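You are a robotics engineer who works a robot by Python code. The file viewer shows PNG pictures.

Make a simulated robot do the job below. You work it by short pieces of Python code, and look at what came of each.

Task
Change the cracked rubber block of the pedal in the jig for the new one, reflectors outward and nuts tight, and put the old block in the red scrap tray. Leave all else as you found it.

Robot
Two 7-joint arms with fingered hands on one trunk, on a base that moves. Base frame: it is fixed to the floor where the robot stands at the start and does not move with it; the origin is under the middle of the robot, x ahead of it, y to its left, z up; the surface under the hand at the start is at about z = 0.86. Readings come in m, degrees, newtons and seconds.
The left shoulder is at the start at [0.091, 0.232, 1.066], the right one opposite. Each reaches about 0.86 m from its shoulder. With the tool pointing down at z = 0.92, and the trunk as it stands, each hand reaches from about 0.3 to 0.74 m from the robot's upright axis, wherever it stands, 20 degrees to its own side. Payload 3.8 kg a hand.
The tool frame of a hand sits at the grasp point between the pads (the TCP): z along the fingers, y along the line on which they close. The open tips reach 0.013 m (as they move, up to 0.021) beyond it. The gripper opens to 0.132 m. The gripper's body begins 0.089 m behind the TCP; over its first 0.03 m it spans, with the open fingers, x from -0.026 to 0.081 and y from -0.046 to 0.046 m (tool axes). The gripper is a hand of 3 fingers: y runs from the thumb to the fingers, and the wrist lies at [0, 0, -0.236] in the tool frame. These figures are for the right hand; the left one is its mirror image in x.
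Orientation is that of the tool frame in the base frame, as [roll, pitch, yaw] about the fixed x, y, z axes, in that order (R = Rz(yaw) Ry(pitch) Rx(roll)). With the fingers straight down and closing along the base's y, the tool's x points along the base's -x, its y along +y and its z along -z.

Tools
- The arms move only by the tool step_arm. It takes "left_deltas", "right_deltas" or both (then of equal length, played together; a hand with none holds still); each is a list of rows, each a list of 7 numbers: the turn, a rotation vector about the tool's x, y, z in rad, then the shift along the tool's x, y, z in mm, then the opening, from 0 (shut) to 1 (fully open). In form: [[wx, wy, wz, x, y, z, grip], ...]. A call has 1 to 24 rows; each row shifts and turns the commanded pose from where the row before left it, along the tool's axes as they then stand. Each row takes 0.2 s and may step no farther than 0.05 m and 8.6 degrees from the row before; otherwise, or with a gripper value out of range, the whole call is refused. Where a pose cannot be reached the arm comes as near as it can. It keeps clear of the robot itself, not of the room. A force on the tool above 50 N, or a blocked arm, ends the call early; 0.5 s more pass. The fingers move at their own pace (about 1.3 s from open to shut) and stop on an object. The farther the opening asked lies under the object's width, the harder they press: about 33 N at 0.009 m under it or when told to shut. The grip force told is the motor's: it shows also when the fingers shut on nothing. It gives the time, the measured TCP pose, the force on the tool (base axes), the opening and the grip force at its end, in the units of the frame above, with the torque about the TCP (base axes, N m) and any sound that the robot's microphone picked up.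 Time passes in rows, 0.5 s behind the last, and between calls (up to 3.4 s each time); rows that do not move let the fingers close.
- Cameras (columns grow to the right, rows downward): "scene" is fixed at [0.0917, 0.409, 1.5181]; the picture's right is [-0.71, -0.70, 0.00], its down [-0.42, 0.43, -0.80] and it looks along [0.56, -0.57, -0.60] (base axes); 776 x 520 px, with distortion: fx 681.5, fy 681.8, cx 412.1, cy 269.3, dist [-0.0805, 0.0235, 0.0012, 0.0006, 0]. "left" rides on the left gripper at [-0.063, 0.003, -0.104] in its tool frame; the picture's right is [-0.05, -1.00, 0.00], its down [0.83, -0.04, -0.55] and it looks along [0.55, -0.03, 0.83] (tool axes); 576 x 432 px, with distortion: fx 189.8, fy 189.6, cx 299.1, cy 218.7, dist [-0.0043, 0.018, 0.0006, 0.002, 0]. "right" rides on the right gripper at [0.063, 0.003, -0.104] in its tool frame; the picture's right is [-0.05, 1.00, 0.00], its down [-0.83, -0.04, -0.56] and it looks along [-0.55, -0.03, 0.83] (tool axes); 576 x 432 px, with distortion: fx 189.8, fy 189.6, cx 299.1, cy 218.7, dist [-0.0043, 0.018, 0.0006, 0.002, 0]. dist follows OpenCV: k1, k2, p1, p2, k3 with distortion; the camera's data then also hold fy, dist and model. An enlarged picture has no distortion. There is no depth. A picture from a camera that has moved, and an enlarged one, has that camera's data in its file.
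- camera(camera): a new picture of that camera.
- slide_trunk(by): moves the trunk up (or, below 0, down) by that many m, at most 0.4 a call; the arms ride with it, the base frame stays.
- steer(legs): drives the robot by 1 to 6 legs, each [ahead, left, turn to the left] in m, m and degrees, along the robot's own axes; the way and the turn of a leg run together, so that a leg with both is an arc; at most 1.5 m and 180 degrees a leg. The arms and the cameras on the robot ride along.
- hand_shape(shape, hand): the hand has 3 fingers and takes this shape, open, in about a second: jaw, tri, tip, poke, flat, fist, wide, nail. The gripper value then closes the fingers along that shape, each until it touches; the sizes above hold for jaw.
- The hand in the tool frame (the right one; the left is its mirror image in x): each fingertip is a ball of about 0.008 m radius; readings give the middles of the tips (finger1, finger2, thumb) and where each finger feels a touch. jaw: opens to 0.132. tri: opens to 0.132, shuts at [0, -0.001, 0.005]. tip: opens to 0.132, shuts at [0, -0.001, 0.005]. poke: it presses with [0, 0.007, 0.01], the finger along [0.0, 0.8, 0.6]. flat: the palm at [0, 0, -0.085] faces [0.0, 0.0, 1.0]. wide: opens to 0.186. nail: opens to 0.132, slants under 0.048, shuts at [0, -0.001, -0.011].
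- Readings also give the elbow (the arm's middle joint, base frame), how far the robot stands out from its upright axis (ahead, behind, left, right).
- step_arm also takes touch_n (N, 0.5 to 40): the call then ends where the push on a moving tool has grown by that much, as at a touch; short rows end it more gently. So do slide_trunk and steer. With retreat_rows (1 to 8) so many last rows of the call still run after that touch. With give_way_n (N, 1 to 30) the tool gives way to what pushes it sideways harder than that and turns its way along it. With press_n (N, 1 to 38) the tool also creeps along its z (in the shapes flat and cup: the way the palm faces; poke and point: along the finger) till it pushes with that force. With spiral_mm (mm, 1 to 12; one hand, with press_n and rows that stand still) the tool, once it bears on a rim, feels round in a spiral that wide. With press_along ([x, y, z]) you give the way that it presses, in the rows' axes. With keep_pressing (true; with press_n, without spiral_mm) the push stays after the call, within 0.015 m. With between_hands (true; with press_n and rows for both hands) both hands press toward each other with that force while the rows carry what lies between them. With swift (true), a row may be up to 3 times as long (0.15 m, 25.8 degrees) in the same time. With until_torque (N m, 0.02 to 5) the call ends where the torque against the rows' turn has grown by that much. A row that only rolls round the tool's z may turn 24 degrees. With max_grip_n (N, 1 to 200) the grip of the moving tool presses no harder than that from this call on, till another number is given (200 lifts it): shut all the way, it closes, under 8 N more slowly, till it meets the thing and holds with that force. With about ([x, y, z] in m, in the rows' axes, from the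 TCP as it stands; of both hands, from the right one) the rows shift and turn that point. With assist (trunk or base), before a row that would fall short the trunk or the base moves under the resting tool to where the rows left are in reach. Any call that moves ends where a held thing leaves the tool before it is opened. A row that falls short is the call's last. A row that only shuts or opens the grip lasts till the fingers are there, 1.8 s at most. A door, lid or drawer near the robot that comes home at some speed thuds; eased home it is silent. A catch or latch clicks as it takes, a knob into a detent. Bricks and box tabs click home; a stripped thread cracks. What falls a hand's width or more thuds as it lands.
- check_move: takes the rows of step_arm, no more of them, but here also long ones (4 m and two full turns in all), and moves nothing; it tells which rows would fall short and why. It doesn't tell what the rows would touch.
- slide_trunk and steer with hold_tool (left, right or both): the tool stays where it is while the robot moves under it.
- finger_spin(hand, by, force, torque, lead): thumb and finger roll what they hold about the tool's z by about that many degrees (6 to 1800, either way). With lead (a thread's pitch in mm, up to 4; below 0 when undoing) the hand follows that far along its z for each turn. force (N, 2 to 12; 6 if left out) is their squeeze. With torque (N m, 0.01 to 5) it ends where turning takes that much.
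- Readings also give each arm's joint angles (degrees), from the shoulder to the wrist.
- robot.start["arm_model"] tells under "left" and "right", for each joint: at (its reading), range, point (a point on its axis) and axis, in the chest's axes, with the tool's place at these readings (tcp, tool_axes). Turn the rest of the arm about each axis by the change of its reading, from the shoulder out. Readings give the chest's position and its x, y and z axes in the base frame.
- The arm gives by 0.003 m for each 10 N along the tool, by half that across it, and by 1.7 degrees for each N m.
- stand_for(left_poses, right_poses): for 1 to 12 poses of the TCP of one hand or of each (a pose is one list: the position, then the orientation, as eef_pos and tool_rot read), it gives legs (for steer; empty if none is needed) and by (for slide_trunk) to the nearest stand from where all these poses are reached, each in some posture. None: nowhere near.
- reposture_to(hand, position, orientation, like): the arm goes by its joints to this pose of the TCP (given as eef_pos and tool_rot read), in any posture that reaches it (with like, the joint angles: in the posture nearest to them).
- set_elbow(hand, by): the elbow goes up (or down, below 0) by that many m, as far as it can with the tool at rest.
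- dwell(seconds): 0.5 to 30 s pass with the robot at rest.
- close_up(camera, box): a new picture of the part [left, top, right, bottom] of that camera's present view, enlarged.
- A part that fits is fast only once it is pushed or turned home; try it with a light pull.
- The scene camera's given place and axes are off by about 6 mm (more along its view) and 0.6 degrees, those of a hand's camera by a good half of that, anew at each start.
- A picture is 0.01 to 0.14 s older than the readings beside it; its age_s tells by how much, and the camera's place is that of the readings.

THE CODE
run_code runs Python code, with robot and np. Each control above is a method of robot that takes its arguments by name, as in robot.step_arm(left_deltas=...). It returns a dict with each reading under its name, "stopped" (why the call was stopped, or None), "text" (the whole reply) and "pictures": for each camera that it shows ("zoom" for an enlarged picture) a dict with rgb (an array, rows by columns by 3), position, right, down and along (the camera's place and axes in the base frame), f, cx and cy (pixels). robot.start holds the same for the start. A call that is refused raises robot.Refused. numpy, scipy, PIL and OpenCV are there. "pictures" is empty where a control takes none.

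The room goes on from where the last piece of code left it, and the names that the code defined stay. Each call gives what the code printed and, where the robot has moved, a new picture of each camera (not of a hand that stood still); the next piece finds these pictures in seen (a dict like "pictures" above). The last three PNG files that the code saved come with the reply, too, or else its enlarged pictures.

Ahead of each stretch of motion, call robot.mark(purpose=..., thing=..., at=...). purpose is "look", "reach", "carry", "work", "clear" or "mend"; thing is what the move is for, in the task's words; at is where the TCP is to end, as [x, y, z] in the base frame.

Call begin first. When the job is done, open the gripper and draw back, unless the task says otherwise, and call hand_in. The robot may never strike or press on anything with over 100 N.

Request:
begin()

```text
The code runs in /workdir/runs/start0.
t: 0.0
left_eef_pos: [0.5245, 0.1951, 1.1395]
left_tool_rot: [-180.0, -0.1, -179.9]
left_ft_force: [0.0, 0.6, 0.7]
left_moment: [0.01, 0.02, 0.0]
left_gripper_width: 0.1319
left_finger_force: 0.0
left_shape: jaw
left_fingertips: [[-0.0118, 0.074, 0.0048], [0.0112, 0.0735, 0.0048], [-0.0002, -0.0751, 0.0041]]
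left_joint angles: [148.8, 63.2, -80.8, 72.5, -64.0, 115.2, -42.7]
left_elbow: [0.3252, 0.3727, 1.2396]
right_eef_pos: [0.4223, -0.1214, 1.1274]
right_tool_rot: [179.9, 0.0, 179.9]
right_ft_force: [-1.5, -1.1, 0.4]
right_moment: [0.02, 0.01, -0.02]
right_gripper_width: 0.1321
right_finger_force: 0.1
right_shape: jaw
right_fingertips: [[0.0112, 0.0734, 0.0043], [-0.0119, 0.0737, 0.0051], [0.0004, -0.0751, 0.0041]]
right_joint angles: [142.8, 62.2, -63.1, 96.0, 123.0, -115.2, -13.2]
right_elbow: [0.3373, -0.3698, 1.221]
trunk travel left (down, up): [-0.35, 0.132]
robot x, y, heading: [-0.0004, 0.0029, 0.1]
stands out: [0.613, 0.28, 0.439, 0.443]
chest position: [0.0462, 0.0003, 1.049]
chest axes: [[0.874, 0.0, -0.4859], [0.0, 1.0, 0.0], [0.4859, 0.0, 0.874]]
at 0 s; pictures: scene, right, left
```

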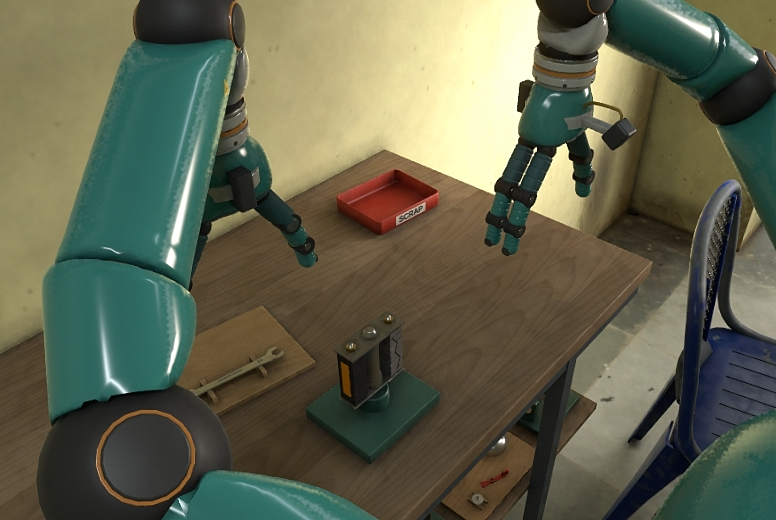

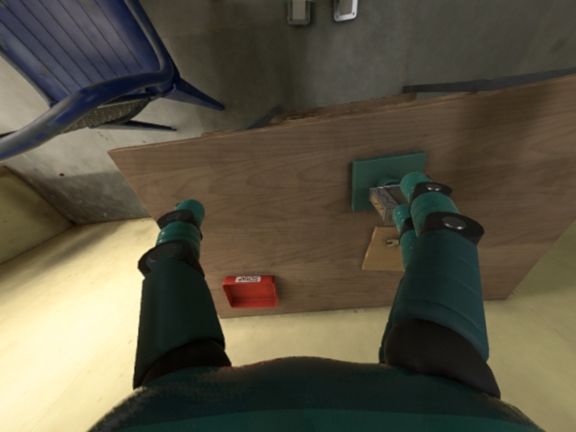

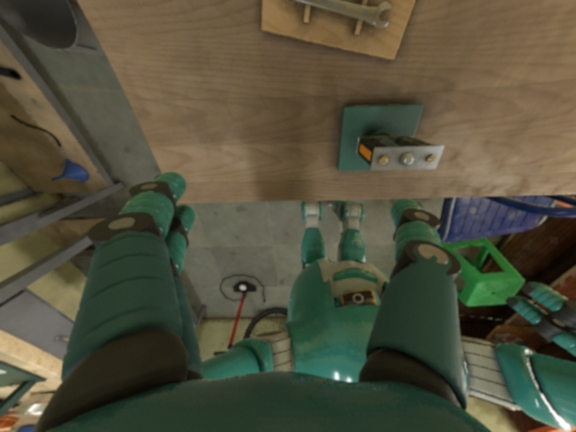

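```python
import numpy as np, cv2
from PIL import Image
print(robot.start.keys())
for k,p in robot.start['pictures'].items():
    print(k,{a:(b if a!='rgb' else b.shape) for a,b in p.items()})
z=robot.close_up(camera='scene',box=[300,290,460,450])
print(z['text'])
print({a:(b if a!='rgb' else b.shape) for a,b in z['pictures']['zoom'].items()})
Image.fromarray(z['pictures']['zoom']['rgb']).save('a.png')
z2=robot.close_up(camera='left',box=[330,90,460,190])
Image.fromarray(z2['pictures']['zoom']['rgb']).save('b.png')
z3=robot.close_up(camera='scene',box=[170,290,330,430])
Image.fromarray(z3['pictures']['zoom']['rgb']).save('c.png')
```

```text
dict_keys(['stopped', 'text', 't', 'left_eef_pos', 'left_tool_rot', 'left_ft_force', 'left_moment', 'left_gripper_width', 'left_finger_force', 'left_shape', 'left_fingertips', 'left_joint angles', 'left_elbow', 'right_eef_pos', 'right_tool_rot', 'right_ft_force', 'right_moment', 'right_gripper_width', 'right_finger_force', 'right_shape', 'right_fingertips', 'right_joint angles', 'right_elbow', 'trunk travel left (down, up)', 'robot x, y, heading', 'stands out', 'chest position', 'chest axes', 'pictures', 'arm_model'])
scene {'position': array([0.0917, 0.409 , 1.5181]), 'right': array([-0.7117, -0.7025,  0.    ]), 'down': array([-0.4201,  0.4256, -0.8015]), 'along': array([ 0.563 , -0.5704, -0.598 ]), 'f': 681.5, 'cx': 412.1, 'cy': 269.3, 'fy': 681.8, 'dist': array([-0.0805,  0.0235,  0.0012,  0.0006,  0.    ]), 'model': 'radial', 'age_s': 0.103, 'rgb': (520, 776, 3)}
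right {'position': array([ 0.3585, -0.1186,  1.2308]), 'right': array([0.0528, 0.9986, 0.0022]), 'down': array([ 0.8303, -0.0451,  0.5554]), 'along': array([ 0.5547, -0.0275, -0.8316]), 'f': 189.8, 'cx': 299.1, 'cy': 218.7, 'fy': 189.6, 'dist': array([-0.0043,  0.018 ,  0.0006,  0.002 ,  0.    ]), 'model': 'radial', 'age_s': 0.026, 'rgb': (432, 576, 3)}
left {'position': array([0.5885, 0.1998, 1.243 ]), 'right': array([ 0.054 , -0.9986,  0.0013]), 'down': array([-0.8305, -0.0441,  0.5554]), 'along': array([-0.5545, -0.0311, -0.8316]), 'f': 189.8, 'cx': 299.1, 'cy': 218.7, 'fy': 189.6, 'dist': array([-0.0043,  0.018 ,  0.0006,  0.002 ,  0.    ]), 'model': 'radial', 'age_s': 0.031, 'rgb': (432, 576, 3)}
3.22 times; it has an f, cx and cy of its own
{'position': array([0.0917, 0.409 , 1.5181]), 'right': array([-0.7117, -0.7025,  0.    ]), 'down': array([-0.4201,  0.4256, -0.8015]), 'along': array([ 0.563 , -0.5704, -0.598 ]), 'f': 2196.9, 'cx': 492.4, 'cy': -66.8, 'age_s': 0.103, 'rgb': (519, 776, 3)}
at 0 s; pictures: a.png, b.png, c.png
```

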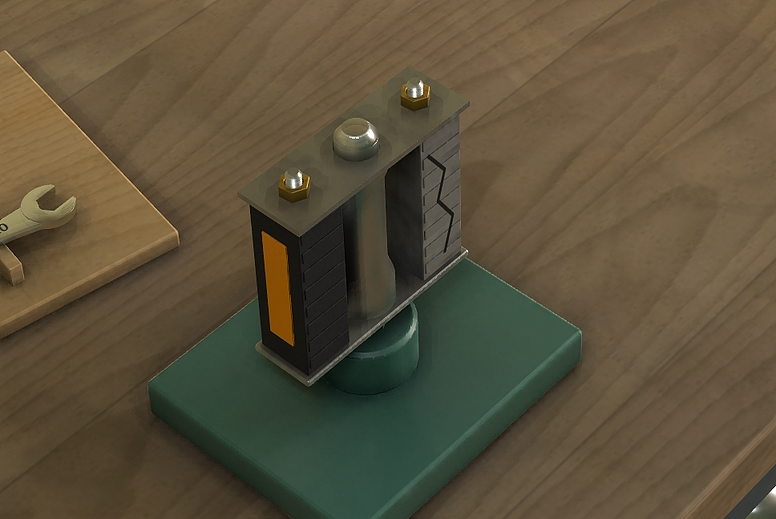

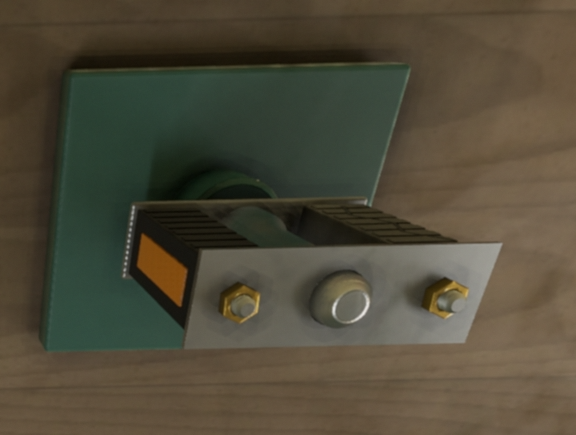

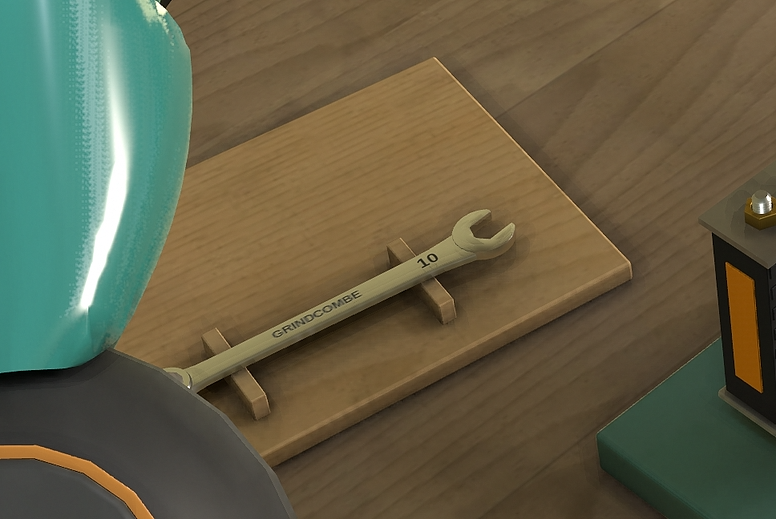

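```python
z=robot.close_up(camera='left',box=[230,0,430,100])
Image.fromarray(z['pictures']['zoom']['rgb']).save('a.png')
z2=robot.close_up(camera='right',box=[330,130,530,310])
Image.fromarray(z2['pictures']['zoom']['rgb']).save('b.png')
z3=robot.close_up(camera='scene',box=[320,300,420,420])
Image.fromarray(z3['pictures']['zoom']['rgb']).save('c.png')
print(robot.start['arm_model'])
```

```text
{'left': {'at': [148.75, 63.24, -80.82, 72.49, -63.99, 115.16, -42.66], 'range': [[-66.0, 170.0], [-23.0, 147.0], [-147.0, 147.0], [2.0, 144.0], [-164.0, 164.0], [-115.0, 115.0], [-172.0, 172.0]], 'point': [[0.02, 0.1739, 0.0], [0.0306, 0.2317, 0.0361], [0.0654, 0.2813, 0.1116], [0.1535, 0.3715, 0.301], [0.193, 0.3303, 0.3828], [0.2598, 0.1958, 0.5185], [0.2865, 0.1958, 0.4704]], 'axis': [[0.0, -0.9553, -0.2955], [-0.8549, -0.1533, 0.4956], [-0.36, -0.5125, -0.7796], [0.9036, 0.0165, -0.4282], [-0.3298, 0.6646, -0.6704], [0.642, 0.6786, 0.3569], [-0.4862, 0.0005, 0.8738]], 'slides': [False, False, False, False, False, False, False], 'tcp': [0.3747, 0.1957, 0.3119], 'tool_axes': [[-0.8738, -0.0013, -0.4862], [-0.0009, 1.0, -0.001], [0.4862, -0.0005, -0.8738]]}, 'right': {'at': [142.82, 62.22, -63.06, 96.04, 123.02, -115.17, -13.22], 'range': [[-66.0, 170.0], [-23.0, 147.0], [-147.0, 147.0], [2.0, 144.0], [-164.0, 164.0], [-115.0, 115.0], [-172.0, 172.0]], 'point': [[0.02, -0.1739, 0.0], [0.0323, -0.2321, 0.035], [0.0736, -0.2814, 0.1073], [0.1706, -0.3717, 0.2923], [0.1809, -0.3003, 0.3611], [0.1759, -0.1222, 0.457], [0.2026, -0.1221, 0.4089]], 'axis': [[0.0, -0.9553, 0.2955], [0.7967, -0.1786, -0.5774], [0.4272, -0.5095, 0.747], [-0.9039, -0.2222, 0.3654], [-0.0249, 0.8803, 0.4738], [0.8506, -0.2304, 0.4727], [0.486, 0.001, -0.874]], 'slides': [False, False, False, False, False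, False, False], 'tcp': [0.2907, -0.1219, 0.2504], 'tool_axes': [[-0.874, 0.0017, -0.486], [0.001, 1.0, 0.0017], [0.486, 0.001, -0.874]]}}
at 0 s; pictures: a.png, b.png, c.png
```

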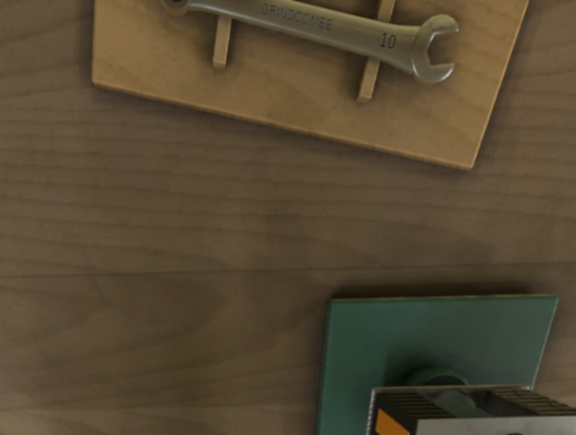

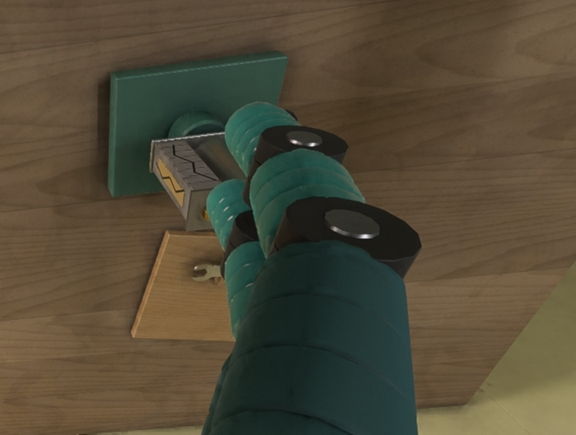

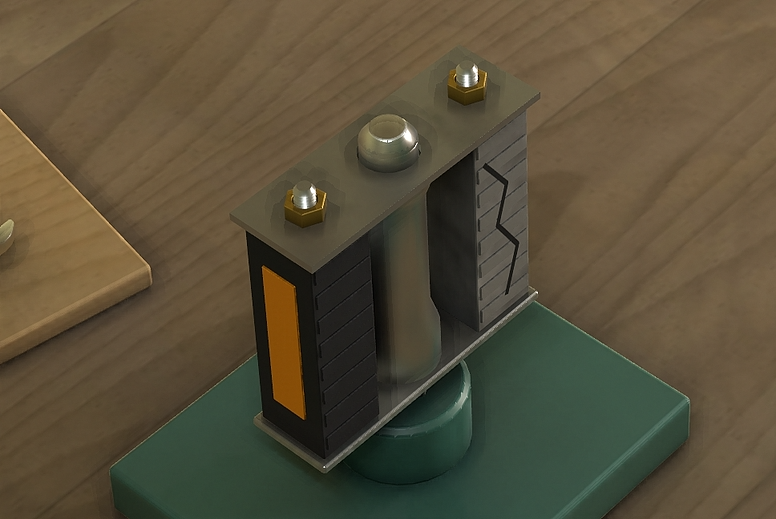

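```python
from scipy.spatial.transform import Rotation as Rot
def ray(p,uv):
    u,v=uv
    if 'dist' in p:
        K=np.array([[p['f'],0,p['cx']],[0,p['fy'],p['cy']],[0,0,1.]])
        x,y=cv2.undistortPoints(np.array([[[u,v]]],float),K,np.array(p['dist']))[0,0]
    else:
        x,y=(u-p['cx'])/p['f'],(v-p['cy'])/p['f']
    d=x*np.array(p['right'])+y*np.array(p['down'])+np.array(p['along'])
    return np.array(p['position']),d/np.linalg.norm(d)
def onz(p,uv,z):
    o,d=ray(p,uv); return o+d*(z-o[2])/d[2]
def tri(*obs):
    A=np.zeros((3,3));b=np.zeros(3);R=[]
    for p,uv in obs:
        o,d=ray(p,uv);M=np.eye(3)-np.outer(d,d);A+=M;b+=M@o;R.append((o,M))
    X=np.linalg.solve(A,b)
    return X,[round(float(np.linalg.norm(M@(X-o))),4) for o,M in R]
def proj(p,X):
    q=np.array(X)-p['position'];x=q@p['right']/(q@p['along']);y=q@p['down']/(q@p['along'])
    if 'dist' in p:
        k1,k2,p1,p2,k3=p['dist'];r2=x*x+y*y;s=1+k1*r2+k2*r2*r2
        x,y=x*s+2*p1*x*y+p2*(r2+2*x*x),y*s+p1*(r2+2*y*y)+2*p2*x*y
        return np.array([p['f']*x+p['cx'],p['fy']*y+p['cy']])
    return np.array([p['f']*x+p['cx'],p['f']*y+p['cy']])
def zoom(cam,box,name=None):
    p=robot.close_up(camera=cam,box=[int(round(b)) for b in box])['pictures']['zoom']
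    if name: Image.fromarray(p['rgb']).save(name)
    return p
np.set_printoptions(precision=4,suppress=True)
S=zoom('scene',[320,300,420,420]); L=zoom('left',[330,90,460,190])
for n,a,b in [('nutL top',(304,188),(243,307)),('nutR top',(467,68),(457,303)),('dome',(387,124),(350,306)),
  ('pl near L',(313,270),(185,348)),('pl far L',(230,213),(201,250)),('pl near R',(541,92),(465,343)),('pl far R',(459,45),(502,242)),
  ('jig nearR',(689,398),None)]:
    if b: print(n,*tri((S,a),(L,b)))
S0=zoom('scene',[300,290,460,450])
print('jig farL',*tri((S0,(149,382)),(L,(68,71))))
S1=zoom('scene',[170,290,330,430]);L1=zoom('left',[230,0,430,100])
print('board nearR',*tri((S1,(631,265)),(L1,(472,168))))
print('jaw1',*tri((S1,(514,224)),(L1,(454,66))))
print('jaw2',*tri((S1,(489,211)),(L1,(457,26))))
print('10',*tri((S1,(427,261)),(L1,(388,41))))
P=robot.start['pictures']
print('tray', tri((P['scene'],(381,217)),(P['right'],(275,277))))
print('table corner', tri((P['scene'],(652,262)),(P['right'],(108,151))))
```

```text
nutL top [0.5209 0.0803 1.0096] [0.0108, 0.0108]
nutR top [0.5254 0.0172 1.0065] [0.0103, 0.0103]
dome [0.5231 0.0491 1.0089] [0.0107, 0.0107]
pl near L [0.5052 0.0911 1.0006] [0.0099, 0.0099]
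pl far L [0.5341 0.0942 1.0025] [0.0105, 0.0105]
pl near R [0.5114 0.0033 0.9981] [0.0101, 0.0101]
pl far R [0.5412 0.0054 0.9977] [0.0105, 0.0105]
jig farL [0.5698 0.1186 0.9017] [0.0116, 0.0116]
board nearR [0.6304 0.0558 0.8903] [0.0111, 0.0111]
jaw1 [0.6609 0.0823 0.909 ] [0.0111, 0.0111]
jaw2 [0.6726 0.0847 0.9093] [0.0113, 0.0113]
10 [0.6655 0.1148 0.9125] [0.0103, 0.0103]
tray (array([ 0.7493, -0.1988,  0.9325]), [0.018, 0.018])
table corner (array([ 0.4207, -0.4398,  0.9073]), [0.0054, 0.0054])
at 0 s; pictures: 010_zoom.png, 011_zoom.png, 012_zoom.png
```

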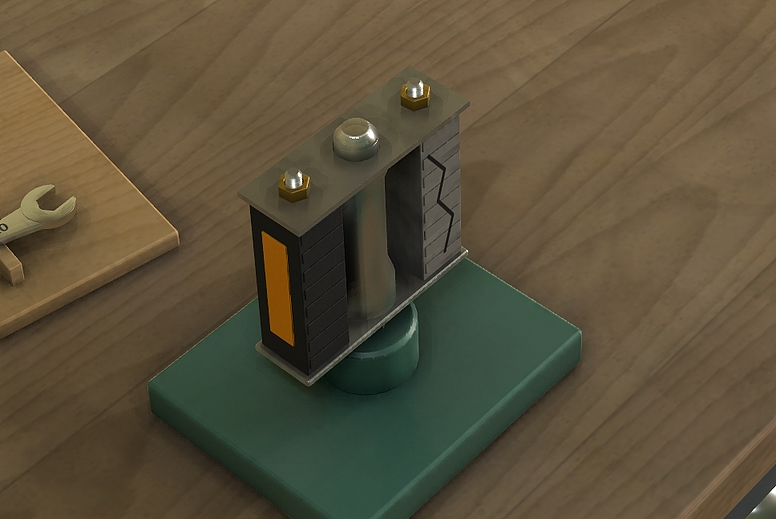

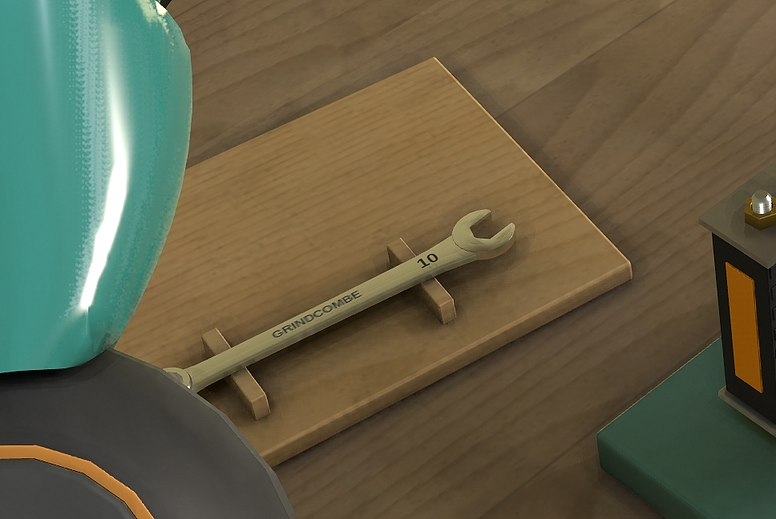

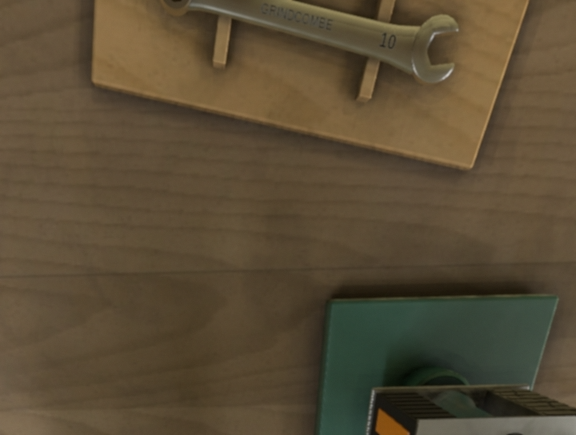

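```python
def T_of(r,h):
    return np.array(r[h+'_eef_pos']),Rot.from_euler('xyz',r[h+'_tool_rot'],degrees=True).as_matrix()
r0=robot.start
tips={}
for h in ('left','right'):
    p,R=T_of(r0,h)
    tips[h]=[p+R@np.array(t) for t in r0[h+'_fingertips']]
    print(h,[proj(P['scene'],t) for t in tips[h]],[proj(P[h],t) for t in tips[h]])
from PIL import ImageDraw
def mark(p,pts,name,rad=0.008):
    im=Image.fromarray(p['rgb']).copy();d=ImageDraw.Draw(im)
    for X in pts:
        u,v=proj(p,X);rr=rad*p['f']/((X-p['position'])@p['along'])
        d.ellipse([u-rr,v-rr,u+rr,v+rr],outline=(255,0,0));d.point([u,v],fill=(255,255,0))
    im.save(name)
Z1=zoom('scene',[470,160,630,270]);mark(Z1,tips['right'],'a.png')
Z2=zoom('scene',[180,200,330,300]);mark(Z2,tips['left'],'b.png')
Z3=zoom('left',[120,140,460,280]);mark(Z3,tips['left'],'c.png')
```

```text
left [array([149.8609, 342.9168]), array([164.1594, 356.2654]), array([299.8909, 271.2221])] [array([182.2567, 186.7685]), array([192.7282, 217.8529]), array([413.0942, 213.7209])]
right [array([506.2542, 257.0094]), array([488.0692, 248.4002]), array([580.3092, 198.8395])] [array([418.4789, 187.5371]), array([408.1827, 218.1154]), array([187.5902, 213.1645])]
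at 0 s; pictures: a.png, b.png, c.png
```

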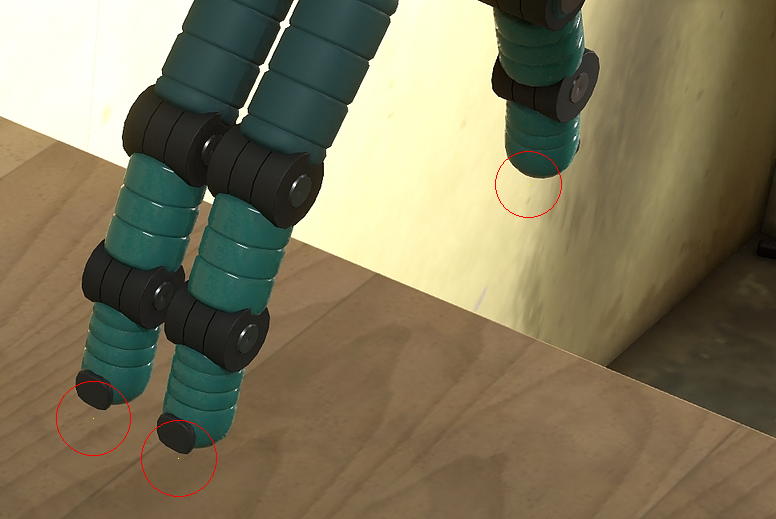

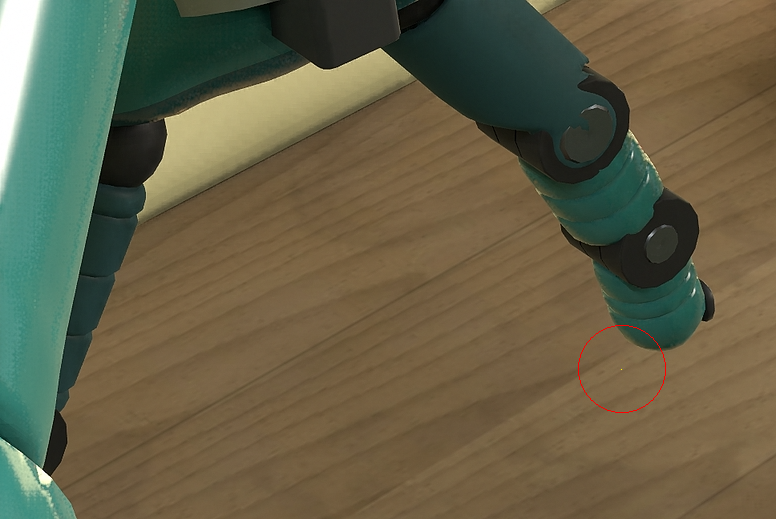

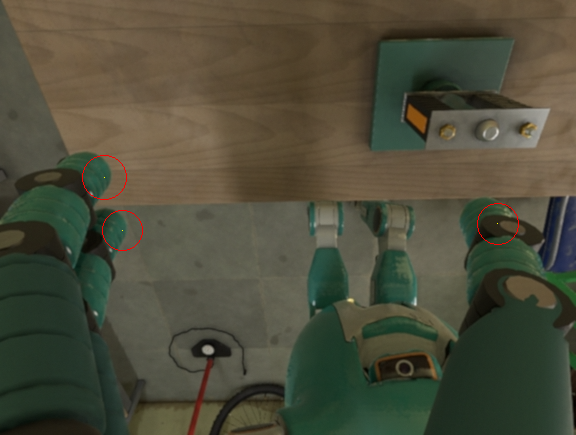

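```python
ZL1=zoom('left',[130,160,226,250]);mark(ZL1,tips['left'],'a.png')
ZL2=zoom('left',[360,175,456,247]);mark(ZL2,tips['left'],'b.png')
ZR1=zoom('right',[360,160,456,250]);mark(ZR1,tips['right'],'c.png')
ZR2=zoom('right',[140,175,236,247]);mark(ZR2,tips['right'],'d.png')
im=Image.new('RGB',(1152,870))
for i,n in enumerate('abcd'): im.paste(Image.open(n+'.png'),((i%2)*576,(i//2)*435))
im.save('e.png')
import os
for n in 'abcd': os.remove(n+'.png')
```

```text
at 0 s; pictures: e.png
```

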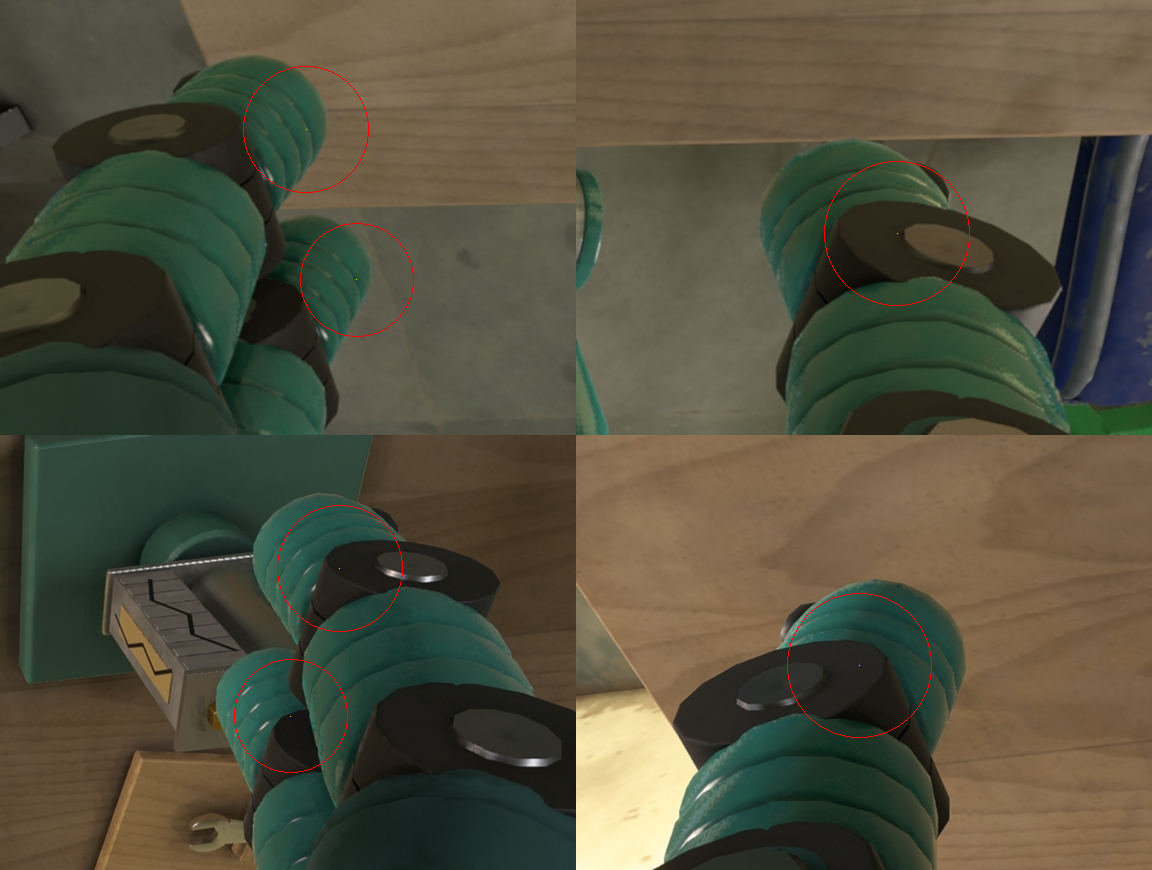

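```python
import pickle, time
CORR={'scene':np.zeros(6),'left':np.zeros(6),'right':np.zeros(6)}  # rotvec, shift in camera axes
def Rn(p):
    R=np.array([p['right'],p['down'],p['along']]).T
    U,_,V=np.linalg.svd(R);return U@V
def pose(p,c=None):
    c=CORR[p['cam']] if c is None else c
    R=Rn(p);return np.array(p['position'])+R@c[3:],R@Rot.from_rotvec(c[:3]).as_matrix()
def norm_xy(p,uv):
    u,v=uv
    if 'dist' in p:
        K=np.array([[p['f'],0,p['cx']],[0,p['fy'],p['cy']],[0,0,1.]])
        return cv2.undistortPoints(np.array([[[u,v]]],float),K,np.array(p['dist']))[0,0]
    return np.array([(u-p['cx'])/p['f'],(v-p['cy'])/p['f']])
def ray(p,uv):
    o,R=pose(p);d=R@np.append(norm_xy(p,uv),1);return o,d/np.linalg.norm(d)
def proj(p,X):
    o,R=pose(p);q=(np.asarray(X)-o)@R;x=q[...,0]/q[...,2];y=q[...,1]/q[...,2]
    if 'dist' in p:
        k1,k2,p1,p2,k3=p['dist'];r2=x*x+y*y;s=1+k1*r2+k2*r2*r2
        x,y=x*s+2*p1*x*y+p2*(r2+2*x*x),y*s+p1*(r2+2*y*y)+2*p2*x*y
    uv=np.stack([p['f']*x+p['cx'],p.get('fy',p['f'])*y+p['cy']],-1)
    return np.where((q[...,2]>0)[...,None],uv,-1e4)
def zoom(cam,box,name=None):
    p=robot.close_up(camera=cam,box=[int(round(b)) for b in box])['pictures']['zoom'];p['cam']=cam
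    if name: Image.fromarray(p['rgb']).save(name)
    return p
def shot(cam):
    p=robot.camera(camera=cam)['pictures'][cam];p['cam']=cam;return p
for k in P: P[k]['cam']=k
for p in (S,S0,S1,Z1,Z2): p['cam']='scene'
for p in (L,L1,Z3,ZL1,ZL2): p['cam']='left'
for p in (ZR1,ZR2): p['cam']='right'
def mosaic(cam,n=3,rows=None):
    W,H=(776,520) if cam=='scene' else (576,432)
    out=[]
    for j in range(n):
        if rows is not None and j not in rows: continue
        for i in range(n):
            out.append(zoom(cam,[max(0,i*W/n-6),max(0,j*H/n-5),min(W,(i+1)*W/n+6),min(H,(j+1)*H/n+5)]))
    return out
def ortho(tiles,z,x0,x1,y0,y1,res):
    # rows: x from x1 down to x0 ; cols: y from y1 down to y0
    xs=np.arange(x1,x0,-res);ys=np.arange(y1,y0,-res)
    X=np.stack(np.broadcast_arrays(xs[:,None],ys[None,:],z),-1)
    out=np.zeros(X.shape[:2]+(3,),np.uint8);best=np.zeros(X.shape[:2])
    for p in tiles:
        uv=proj(p,X).astype(np.float32);h,w=p['rgb'].shape[:2]
        m=np.minimum(np.minimum(uv[...,0],w-1-uv[...,0]),np.minimum(uv[...,1],h-1-uv[...,1]))
        if (m>best).any():
            im=cv2.remap(p['rgb'],uv[...,0],uv[...,1],cv2.INTER_LINEAR)
            k=m>best;out[k]=im[k];best[k]=m[k]
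    return out
V={}
t0=time.time()
V['s0']=mosaic('scene',2);V['l0']=mosaic('left',3,[0,1]);V['r0']=mosaic('right',3)
print(time.time()-t0)
ims=[ortho(V[k],0.86,0.35,0.95,-0.5,0.5,0.001) for k in ('s0','l0','r0')]
Image.fromarray(np.vstack(ims)).save('a.png')
```

```text
19.30890202522278
at 0 s; pictures: a.png
```

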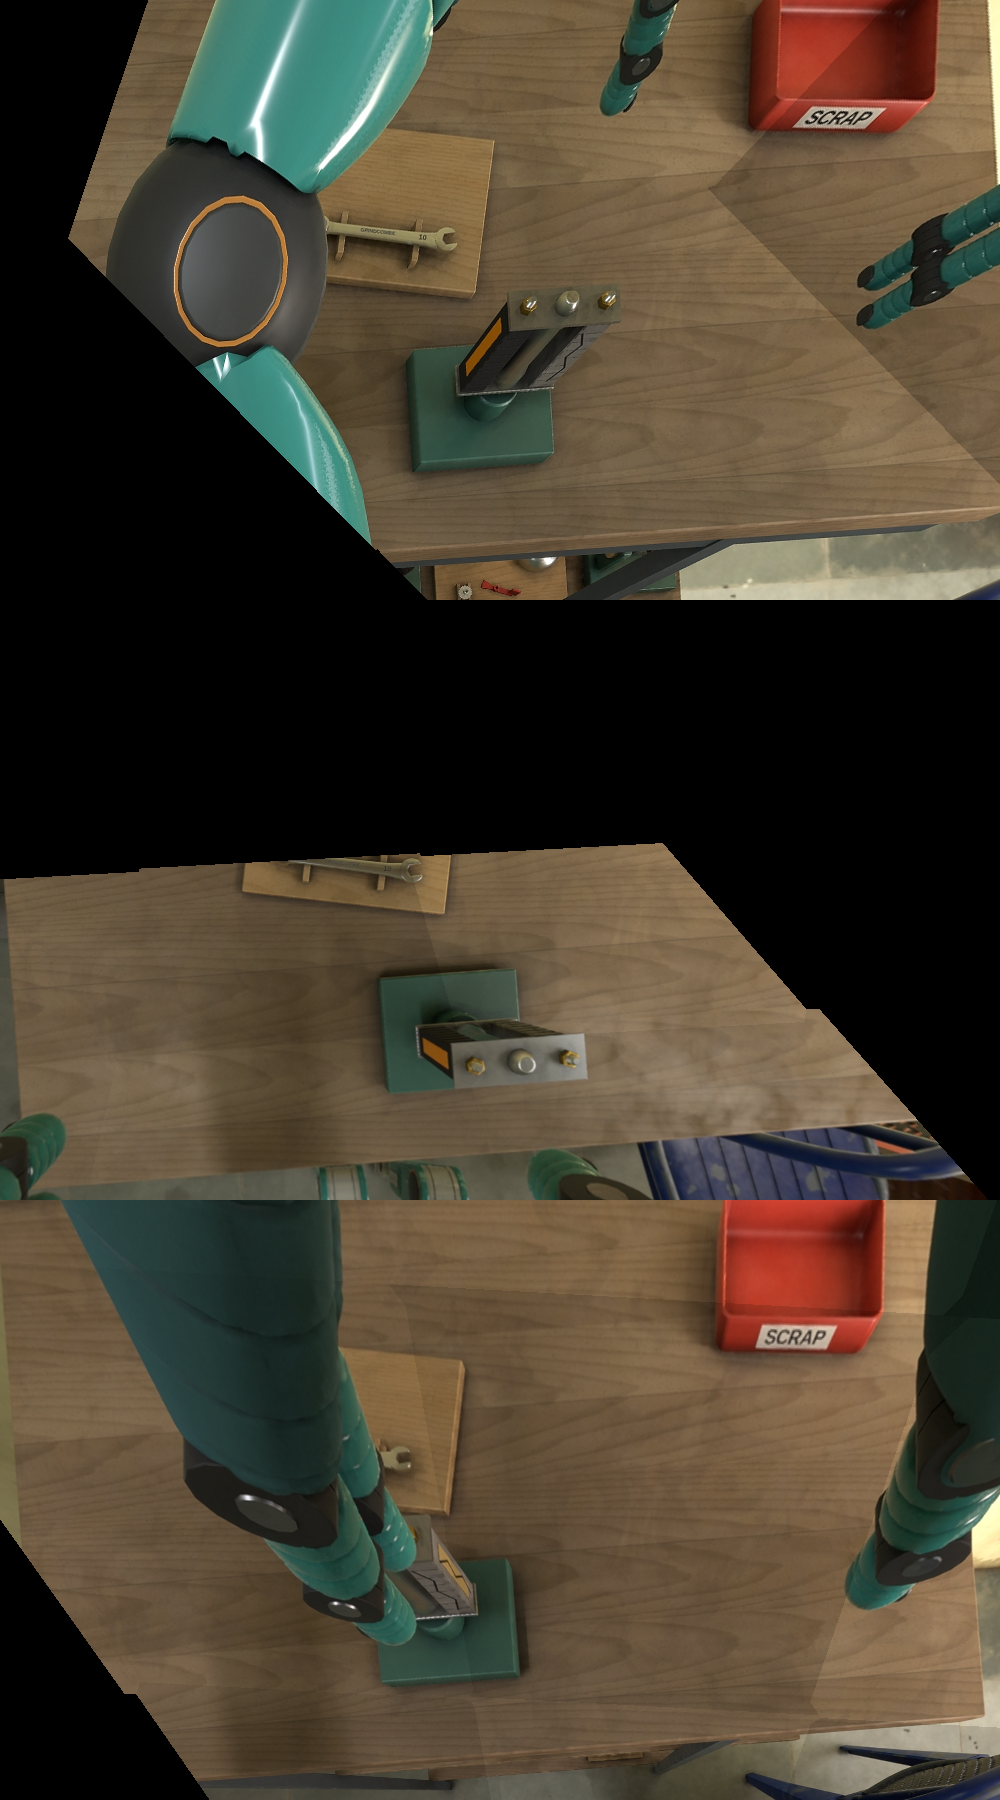

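```python
from scipy.optimize import least_squares
ZT=0.86
def woodmask(im):
    f=im.astype(np.float32)+1;r,g,b=f[...,0],f[...,1],f[...,2]
    m=(r/g>1.12)&(r/g<1.5)&(g/b>1.12)&(g/b<1.75)&(r>45)
    return cv2.erode(cv2.morphologyEx(m.astype(np.uint8),cv2.MORPH_CLOSE,np.ones((3,3))),np.ones((7,7)))>0
def hp(im,s=5):
    g=np.log(im.astype(np.float32).mean(-1)+5);return cv2.GaussianBlur(g,(0,0),0.9)-cv2.GaussianBlur(g,(0,0),s)
def xy_of(p,X):
    o,R=pose(p);q=(X-o)@R;return q[:2]/q[2]
def match(a,b,z,box,res=0.001,half=30,srch=40,step=25,thr=0.6,excl=()):
    x0,x1,y0,y1=box
    A=ortho(V[a],z,*box,res);B=ortho(V[b],z,*box,res)
    mA,mB=woodmask(A),woodmask(B);hA,hB=hp(A)*mA,hp(B)*mB;out=[]
    for i in range(half+srch,A.shape[0]-half-srch,step):
        for j in range(half+srch,A.shape[1]-half-srch,step):
            Xa=np.array([x1-i*res,y1-j*res,z])
            if any(e[0]-half*res<Xa[0]<e[1]+half*res and e[2]-half*res<Xa[1]<e[3]+half*res for e in excl): continue
            if mA[i-half:i+half+1,j-half:j+half+1].mean()<0.99: continue
            c=cv2.matchTemplate(hB[i-half-srch:i+half+srch+1,j-half-srch:j+half+srch+1].astype(np.float32),hA[i-half:i+half+1,j-half:j+half+1].astype(np.float32),cv2.TM_CCOEFF_NORMED)
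            u,v=np.unravel_index(np.argmax(c),c.shape)
            if c[u,v]<thr or min(u,v)<1 or max(u,v)>2*srch-1: continue
            i2,j2=i+u-srch,j+v-srch
            if mB[i2-half:i2+half+1,j2-half:j2+half+1].mean()<0.99: continue
            g=np.array([c[u+1,v]-c[u-1,v],c[u,v+1]-c[u,v-1]])/2
            H=np.array([[c[u+1,v]+c[u-1,v]-2*c[u,v],(c[u+1,v+1]+c[u-1,v-1]-c[u+1,v-1]-c[u-1,v+1])/4],[0,c[u,v+1]+c[u,v-1]-2*c[u,v]]]);H[1,0]=H[0,1]
            w,E=np.linalg.eigh(-H)
            if w[0]<=0.002: continue
            d=-np.linalg.solve(H,g)
            if np.abs(d).max()>1.2: continue
            Xb=np.array([x1-(i2+d[0])*res,y1-(j2+d[1])*res,z])
            W=(E*np.sqrt(w/w[1]))@E.T
            out.append((V[a][0],xy_of(V[a][0],Xa),V[b][0],xy_of(V[b][0],Xb),W,Xa,Xb,c[u,v]))
    return out
EXCL=[(0.62,0.82,0.02,0.28)]
box=(0.36,1.0,-0.52,0.52)
M={}
for a,b in (('s0','l0'),('s0','r0'),('l0','r0')):
    M[a,b]=match(a,b,0.86,box,excl=EXCL,srch=50,thr=0.55)
    d=np.array([m[6]-m[5] for m in M[a,b]]);print(a,b,len(d),np.median(d,0) if len(d) else '',d.std(0) if len(d) else '')
```

```text
s0 l0 42 [-0.0129  0.0325  0.    ] [0.0046 0.0027 0.    ]
s0 r0 186 [-0.0165  0.0262  0.    ] [0.0036 0.0031 0.    ]
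l0 r0 93 [-0.0015 -0.0092  0.    ] [0.0008 0.0021 0.    ]
at 0 s; pictures: none, as the robot has not moved
```

```python
TIPOBS=[(Z1,(202,414),r0,'right',0),(Z1,(117,370),r0,'right',1),(Z1,(542,143),r0,'right',2),(Z2,(657,305),r0,'left',2),
 (ZL1,(257,125),r0,'left',0),(ZL1,(312,276),r0,'left',1),(ZL2,(267,220),r0,'left',2),
 (ZR1,(323,127),r0,'right',0),(ZR1,(277,272),r0,'right',1),(ZR2,(308,226),r0,'right',2)]
PTS={'studL':[(S,(304,188)),(L,(243,307))],'studR':[(S,(467,68)),(L,(457,303))],'dome':[(S,(387,124)),(L,(350,306))],
 'plNL':[(S,(313,270)),(L,(185,348))],'plFL':[(S,(230,213)),(L,(201,250))],'plNR':[(S,(541,92)),(L,(465,343))],'plFR':[(S,(459,45)),(L,(502,242))],
 'jigFL':[(S0,(149,382)),(L,(68,71))],'boardNR':[(S1,(631,265)),(L1,(472,168))],'ten':[(S1,(427,261)),(L1,(388,41))]}
cams=['scene','left','right']
def BA(verbose=True,tipsig=0.0012,posesig=(0.0004,0.0012)):
    global ZT
    # every picture pose of a hand may deviate a little (reading noise)
    def key(p): return (p['cam'],)+tuple(np.round(p['position'],4))+tuple(np.round(p['along'],4))
    keys={}
    for ms in M.values():
        if ms:
            for p in (ms[0][0],ms[0][2]): keys.setdefault(key(p),p)
    for ob in PTS.values():
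        for p,uv in ob: keys.setdefault(key(p),p)
    for t in TIPOBS: keys.setdefault(key(t[0]),t[0])
    kl=list(keys);RN={k:Rn(keys[k]) for k in kl}
    Ms=[(key(ms[0][0]),np.array([np.append(m[1],1) for m in ms]),key(ms[0][2]),np.array([np.append(m[3],1) for m in ms]),np.array([m[4] for m in ms])) for ms in M.values() if ms]
    PO=[[(key(p),np.append(norm_xy(p,uv),1)) for p,uv in ob] for ob in PTS.values()]
    TO=[(key(p),np.append(norm_xy(p,uv),1),T_of(r,h),np.array(r[h+'_fingertips'][i]),i,p['cam']) for p,uv,r,h,i in TIPOBS]
    def f(x,parts=False):
        C={c:x[6*i:6*i+6] for i,c in enumerate(cams)};z=x[18];dy,dz=x[19:21];PS={};PS0={};res=[]
        for n,k in enumerate(kl):
            c=C[k[0]];e=x[21+6*n:27+6*n];R=RN[k]
            PS0[k]=(np.array(keys[k]['position'])+R@c[3:],R@Rot.from_rotvec(c[:3]).as_matrix())
            PS[k]=(PS0[k][0]+e[3:],Rot.from_rotvec(e[:3]).as_matrix()@PS0[k][1])
            s=0.01 if k[0]=='scene' else 1
            res.append(np.r_[e[:3]/posesig[1],e[3:]/posesig[0]]/s)
        for c in cams:
            s=1 if c=='scene' else 0.6
            res.append(np.r_[C[c][:3]/(0.0105*s),C[c][3:]/(0.006*s)])
        res.append([(z-0.86)/0.01,dy/0.002,dz/0.002]);a=np.concatenate(res);rm=[];rp=[];rt=[]
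        for ka,A,kb,B,W in Ms:
            (oa,Ra),(ob,Rb)=PS[ka],PS[kb];da=A@Ra.T;db=B@Rb.T
            d=(oa+da*((z-oa[2])/da[:,2:3]))-(ob+db*((z-ob[2])/db[:,2:3]))
            rm.append(np.einsum('nij,nj->ni',W,d[:,:2]).ravel())
        for ob in PO:
            A=np.zeros((3,3));b=np.zeros(3);L_=[]
            for k,v in ob:
                o,R=PS[k];d=R@v;d/=np.linalg.norm(d);Mx=np.eye(3)-np.outer(d,d);A+=Mx;b+=Mx@o;L_.append((o,Mx))
            X=np.linalg.solve(A,b);rp.append(np.concatenate([Mx@(X-o) for o,Mx in L_]))
        for k,v,(p,R_),t,i,cam in TO:
            X=p+R_@(t+np.array([0,dy*(1 if i==2 else -1),dz]));o,R=PS0[k];d=R@v;d/=np.linalg.norm(d)
            rt.append((X-o)-d*(d@(X-o)))
        if parts: return rm,rp,rt,x[21:].reshape(-1,6)
        return np.concatenate([a]+[r/0.0004 for r in rm]+[r/0.0003 for r in rp]+[r/tipsig for r in rt])
    x0=np.r_[np.concatenate([CORR[c] for c in cams]),ZT,0,0,np.zeros(6*len(kl))]
    s=least_squares(f,x0,loss='soft_l1',f_scale=1.5,x_scale=0.003)
    for i,c in enumerate(cams): CORR[c]=s.x[6*i:6*i+6]
    ZT=s.x[18]
    if verbose:
        sd=np.sqrt(np.diag(np.linalg.inv(s.jac.T@s.jac)))
        for i,c in enumerate(cams): print(c,np.degrees(CORR[c][:3]).round(2),(CORR[c][3:]*1e3).round(1),'sd',np.degrees(sd[6*i:6*i+3]).round(2),(sd[6*i+3:6*i+6]*1e3).round(1))
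        print('z',ZT,sd[18],'tip',s.x[19:21])
        rm,rp,rt,e=f(s.x,True)
        print('match',[round(float(np.median(abs(r))*1e3),2) for r in rm]);print('pts',{n:round(float(abs(r).max()*1e3),2) for n,r in zip(PTS,rp)});print('tips',[round(float(np.linalg.norm(r)*1e3),1) for r in rt])
        print('pose dev',[(k[0],round(float(np.degrees(np.linalg.norm(q[:3]))),2),round(float(np.linalg.norm(q[3:])*1e3),2)) for k,q in zip(kl,e)])
BA()
for a,b in (('s0','l0'),('s0','r0'),('l0','r0')):
    M[a,b]=match(a,b,ZT,box,excl=EXCL,srch=6,thr=0.6);print(len(M[a,b]))
BA()
for n,ob in PTS.items(): print(n,*tri(*ob))
```

```text
scene [-0.79 -0.26 -0.42] [ -2.2   2.6 -11.4] sd [0.04 0.14 0.1 ] [1.8 1.5 2.3]
left [0.1  0.34 0.18] [5.5 0.7 2.4] sd [0.12 0.12 0.15] [0.8 1.1 1.5]
right [ 0.04 -0.18  0.09] [ 0.7  1.4 -2.3] sd [0.08 0.12 0.15] [0.8 1.1 1.5]
z 0.8610416158149137 0.00198874561969839 tip [0.0007 0.0007]
match [0.08, 0.11, 0.05]
pts {'studL': 0.34, 'studR': 0.11, 'dome': 0.22, 'plNL': 0.38, 'plFL': 0.05, 'plNR': 0.19, 'plFR': 0.1, 'jigFL': 0.86, 'boardNR': 0.48, 'ten': 0.49}
tips [1.5, 0.6, 0.3, 0.5, 0.7, 0.5, 0.4, 0.7, 0.6, 1.1]
pose dev [('scene', 0.0, 0.0), ('left', 0.02, 0.2), ('right', 0.01, 0.27)]
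35
174
93
scene [-0.8  -0.33 -0.33] [ -1.2   2.5 -11.5] sd [0.04 0.14 0.1 ] [1.8 1.4 2.2]
left [0.12 0.21 0.14] [5.8 0.7 1.4] sd [0.12 0.12 0.15] [0.8 1.1 1.5]
right [-0.02 -0.09  0.13] [ 0.4  1.1 -2.1] sd [0.08 0.12 0.15] [0.8 1.  1.5]
z 0.8605602622567349 0.001973895215370672 tip [0.0005 0.0008]
match [0.04, 0.05, 0.03]
pts {'studL': 0.39, 'studR': 0.11, 'dome': 0.25, 'plNL': 0.31, 'plFL': 0.13, 'plNR': 0.2, 'plFR': 0.11, 'jigFL': 1.03, 'boardNR': 0.37, 'ten': 0.34}
tips [1.6, 0.8, 0.4, 0.7, 0.3, 0.1, 0.7, 0.4, 0.4, 1.0]
pose dev [('scene', 0.0, 0.0), ('left', 0.01, 0.11), ('right', 0.01, 0.21)]
studL [0.5205 0.0796 0.9987] [0.0005, 0.0005]
studR [0.5251 0.0173 0.9985] [0.0001, 0.0001]
dome [0.5227 0.0487 0.9996] [0.0004, 0.0004]
plNL [0.5044 0.0904 0.9891] [0.0003, 0.0003]
plFL [0.5341 0.0934 0.9902] [0.0002, 0.0002]
plNR [0.5109 0.0033 0.9902] [0.0002, 0.0002]
plFR [0.541  0.0056 0.9898] [0.0001, 0.0001]
jigFL [0.5721 0.1166 0.8791] [0.0012, 0.0012]
boardNR [0.6356 0.0517 0.8677] [0.0003, 0.0003]
ten [0.676  0.1107 0.8828] [0.0003, 0.0003]
at 0 s; pictures: none, as the robot has not moved
```

```python
def grid(im,x0,x1,y0,y1,res,step=0.01):
    im=Image.fromarray(im).copy();d=ImageDraw.Draw(im)
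    for x in np.arange(np.ceil(x0/step)*step,x1,step):
        r=(x1-x)/res;d.line([0,r,8,r],fill=(255,255,0));d.text((10,r-5),'%.3f'%x,fill=(255,255,0))
        for y in np.arange(np.ceil(y0/step)*step,y1,step):
            c=(y1-y)/res;d.line([c-2,r,c+2,r],fill=(0,255,255));d.line([c,r-2,c,r+2],fill=(0,255,255))
    for y in np.arange(np.ceil(y0/step)*step,y1,step):
        c=(y1-y)/res;d.line([c,0,c,8],fill=(255,255,0));d.text((c-12,10),'%.3f'%y,fill=(255,255,0))
    return im
def top(tiles,z,x0,x1,y0,y1,res=0.0002,step=0.01,gain=1.0):
    o=ortho(tiles,z,x0,x1,y0,y1,res)
    if gain!=1: o=np.clip(o*float(gain),0,255).astype(np.uint8)
    return grid(o,x0,x1,y0,y1,res,step)
def stack(ims,name,horiz=False):
    if horiz: W,H=sum(i.width for i in ims),max(i.height for i in ims)
    else: W,H=max(i.width for i in ims),sum(i.height for i in ims)
    o=Image.new('RGB',(W,H));k=0
    for i in ims:
        o.paste(i,(k,0) if horiz else (0,k));k+=i.width if horiz else i.height
    o.save(name)
def zat(cam,X,w,name=None,base=None):
    b=base or shot(cam);u,v=proj(b,np.array(X));W,H=(776,520) if cam=='scene' else (576,432);h=w*H/W
    u=min(max(u,w/2),W-w/2);v=min(max(v,h/2),H-h/2)
    return zoom(cam,[u-w/2,v-h/2,u+w/2,v+h/2],name)
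Sa=zat('scene',[0.68,0.11,0.883],130);Sb=zat('scene',[0.68,0.18,0.883],130)
La=zoom('left',[340,0,436,72]);Lb=zoom('left',[260,0,356,72])
stack([top([Sa,Sb],0.883,0.64,0.72,0.05,0.25),top([La,Lb],0.883,0.64,0.72,0.05,0.25)],'a.png')
Sp=zat('scene',[0.523,0.049,0.99],130);Lp=zat('left',[0.523,0.049,0.99],96)
stack([top([Sp],0.995,0.495,0.55,-0.005,0.105,0.0001),top([Lp],0.995,0.495,0.55,-0.005,0.105,0.0001)],'b.png')
Image.fromarray(Sb['rgb']).save('c.png')
```

```text
at 0 s; pictures: a.png, b.png, c.png
```

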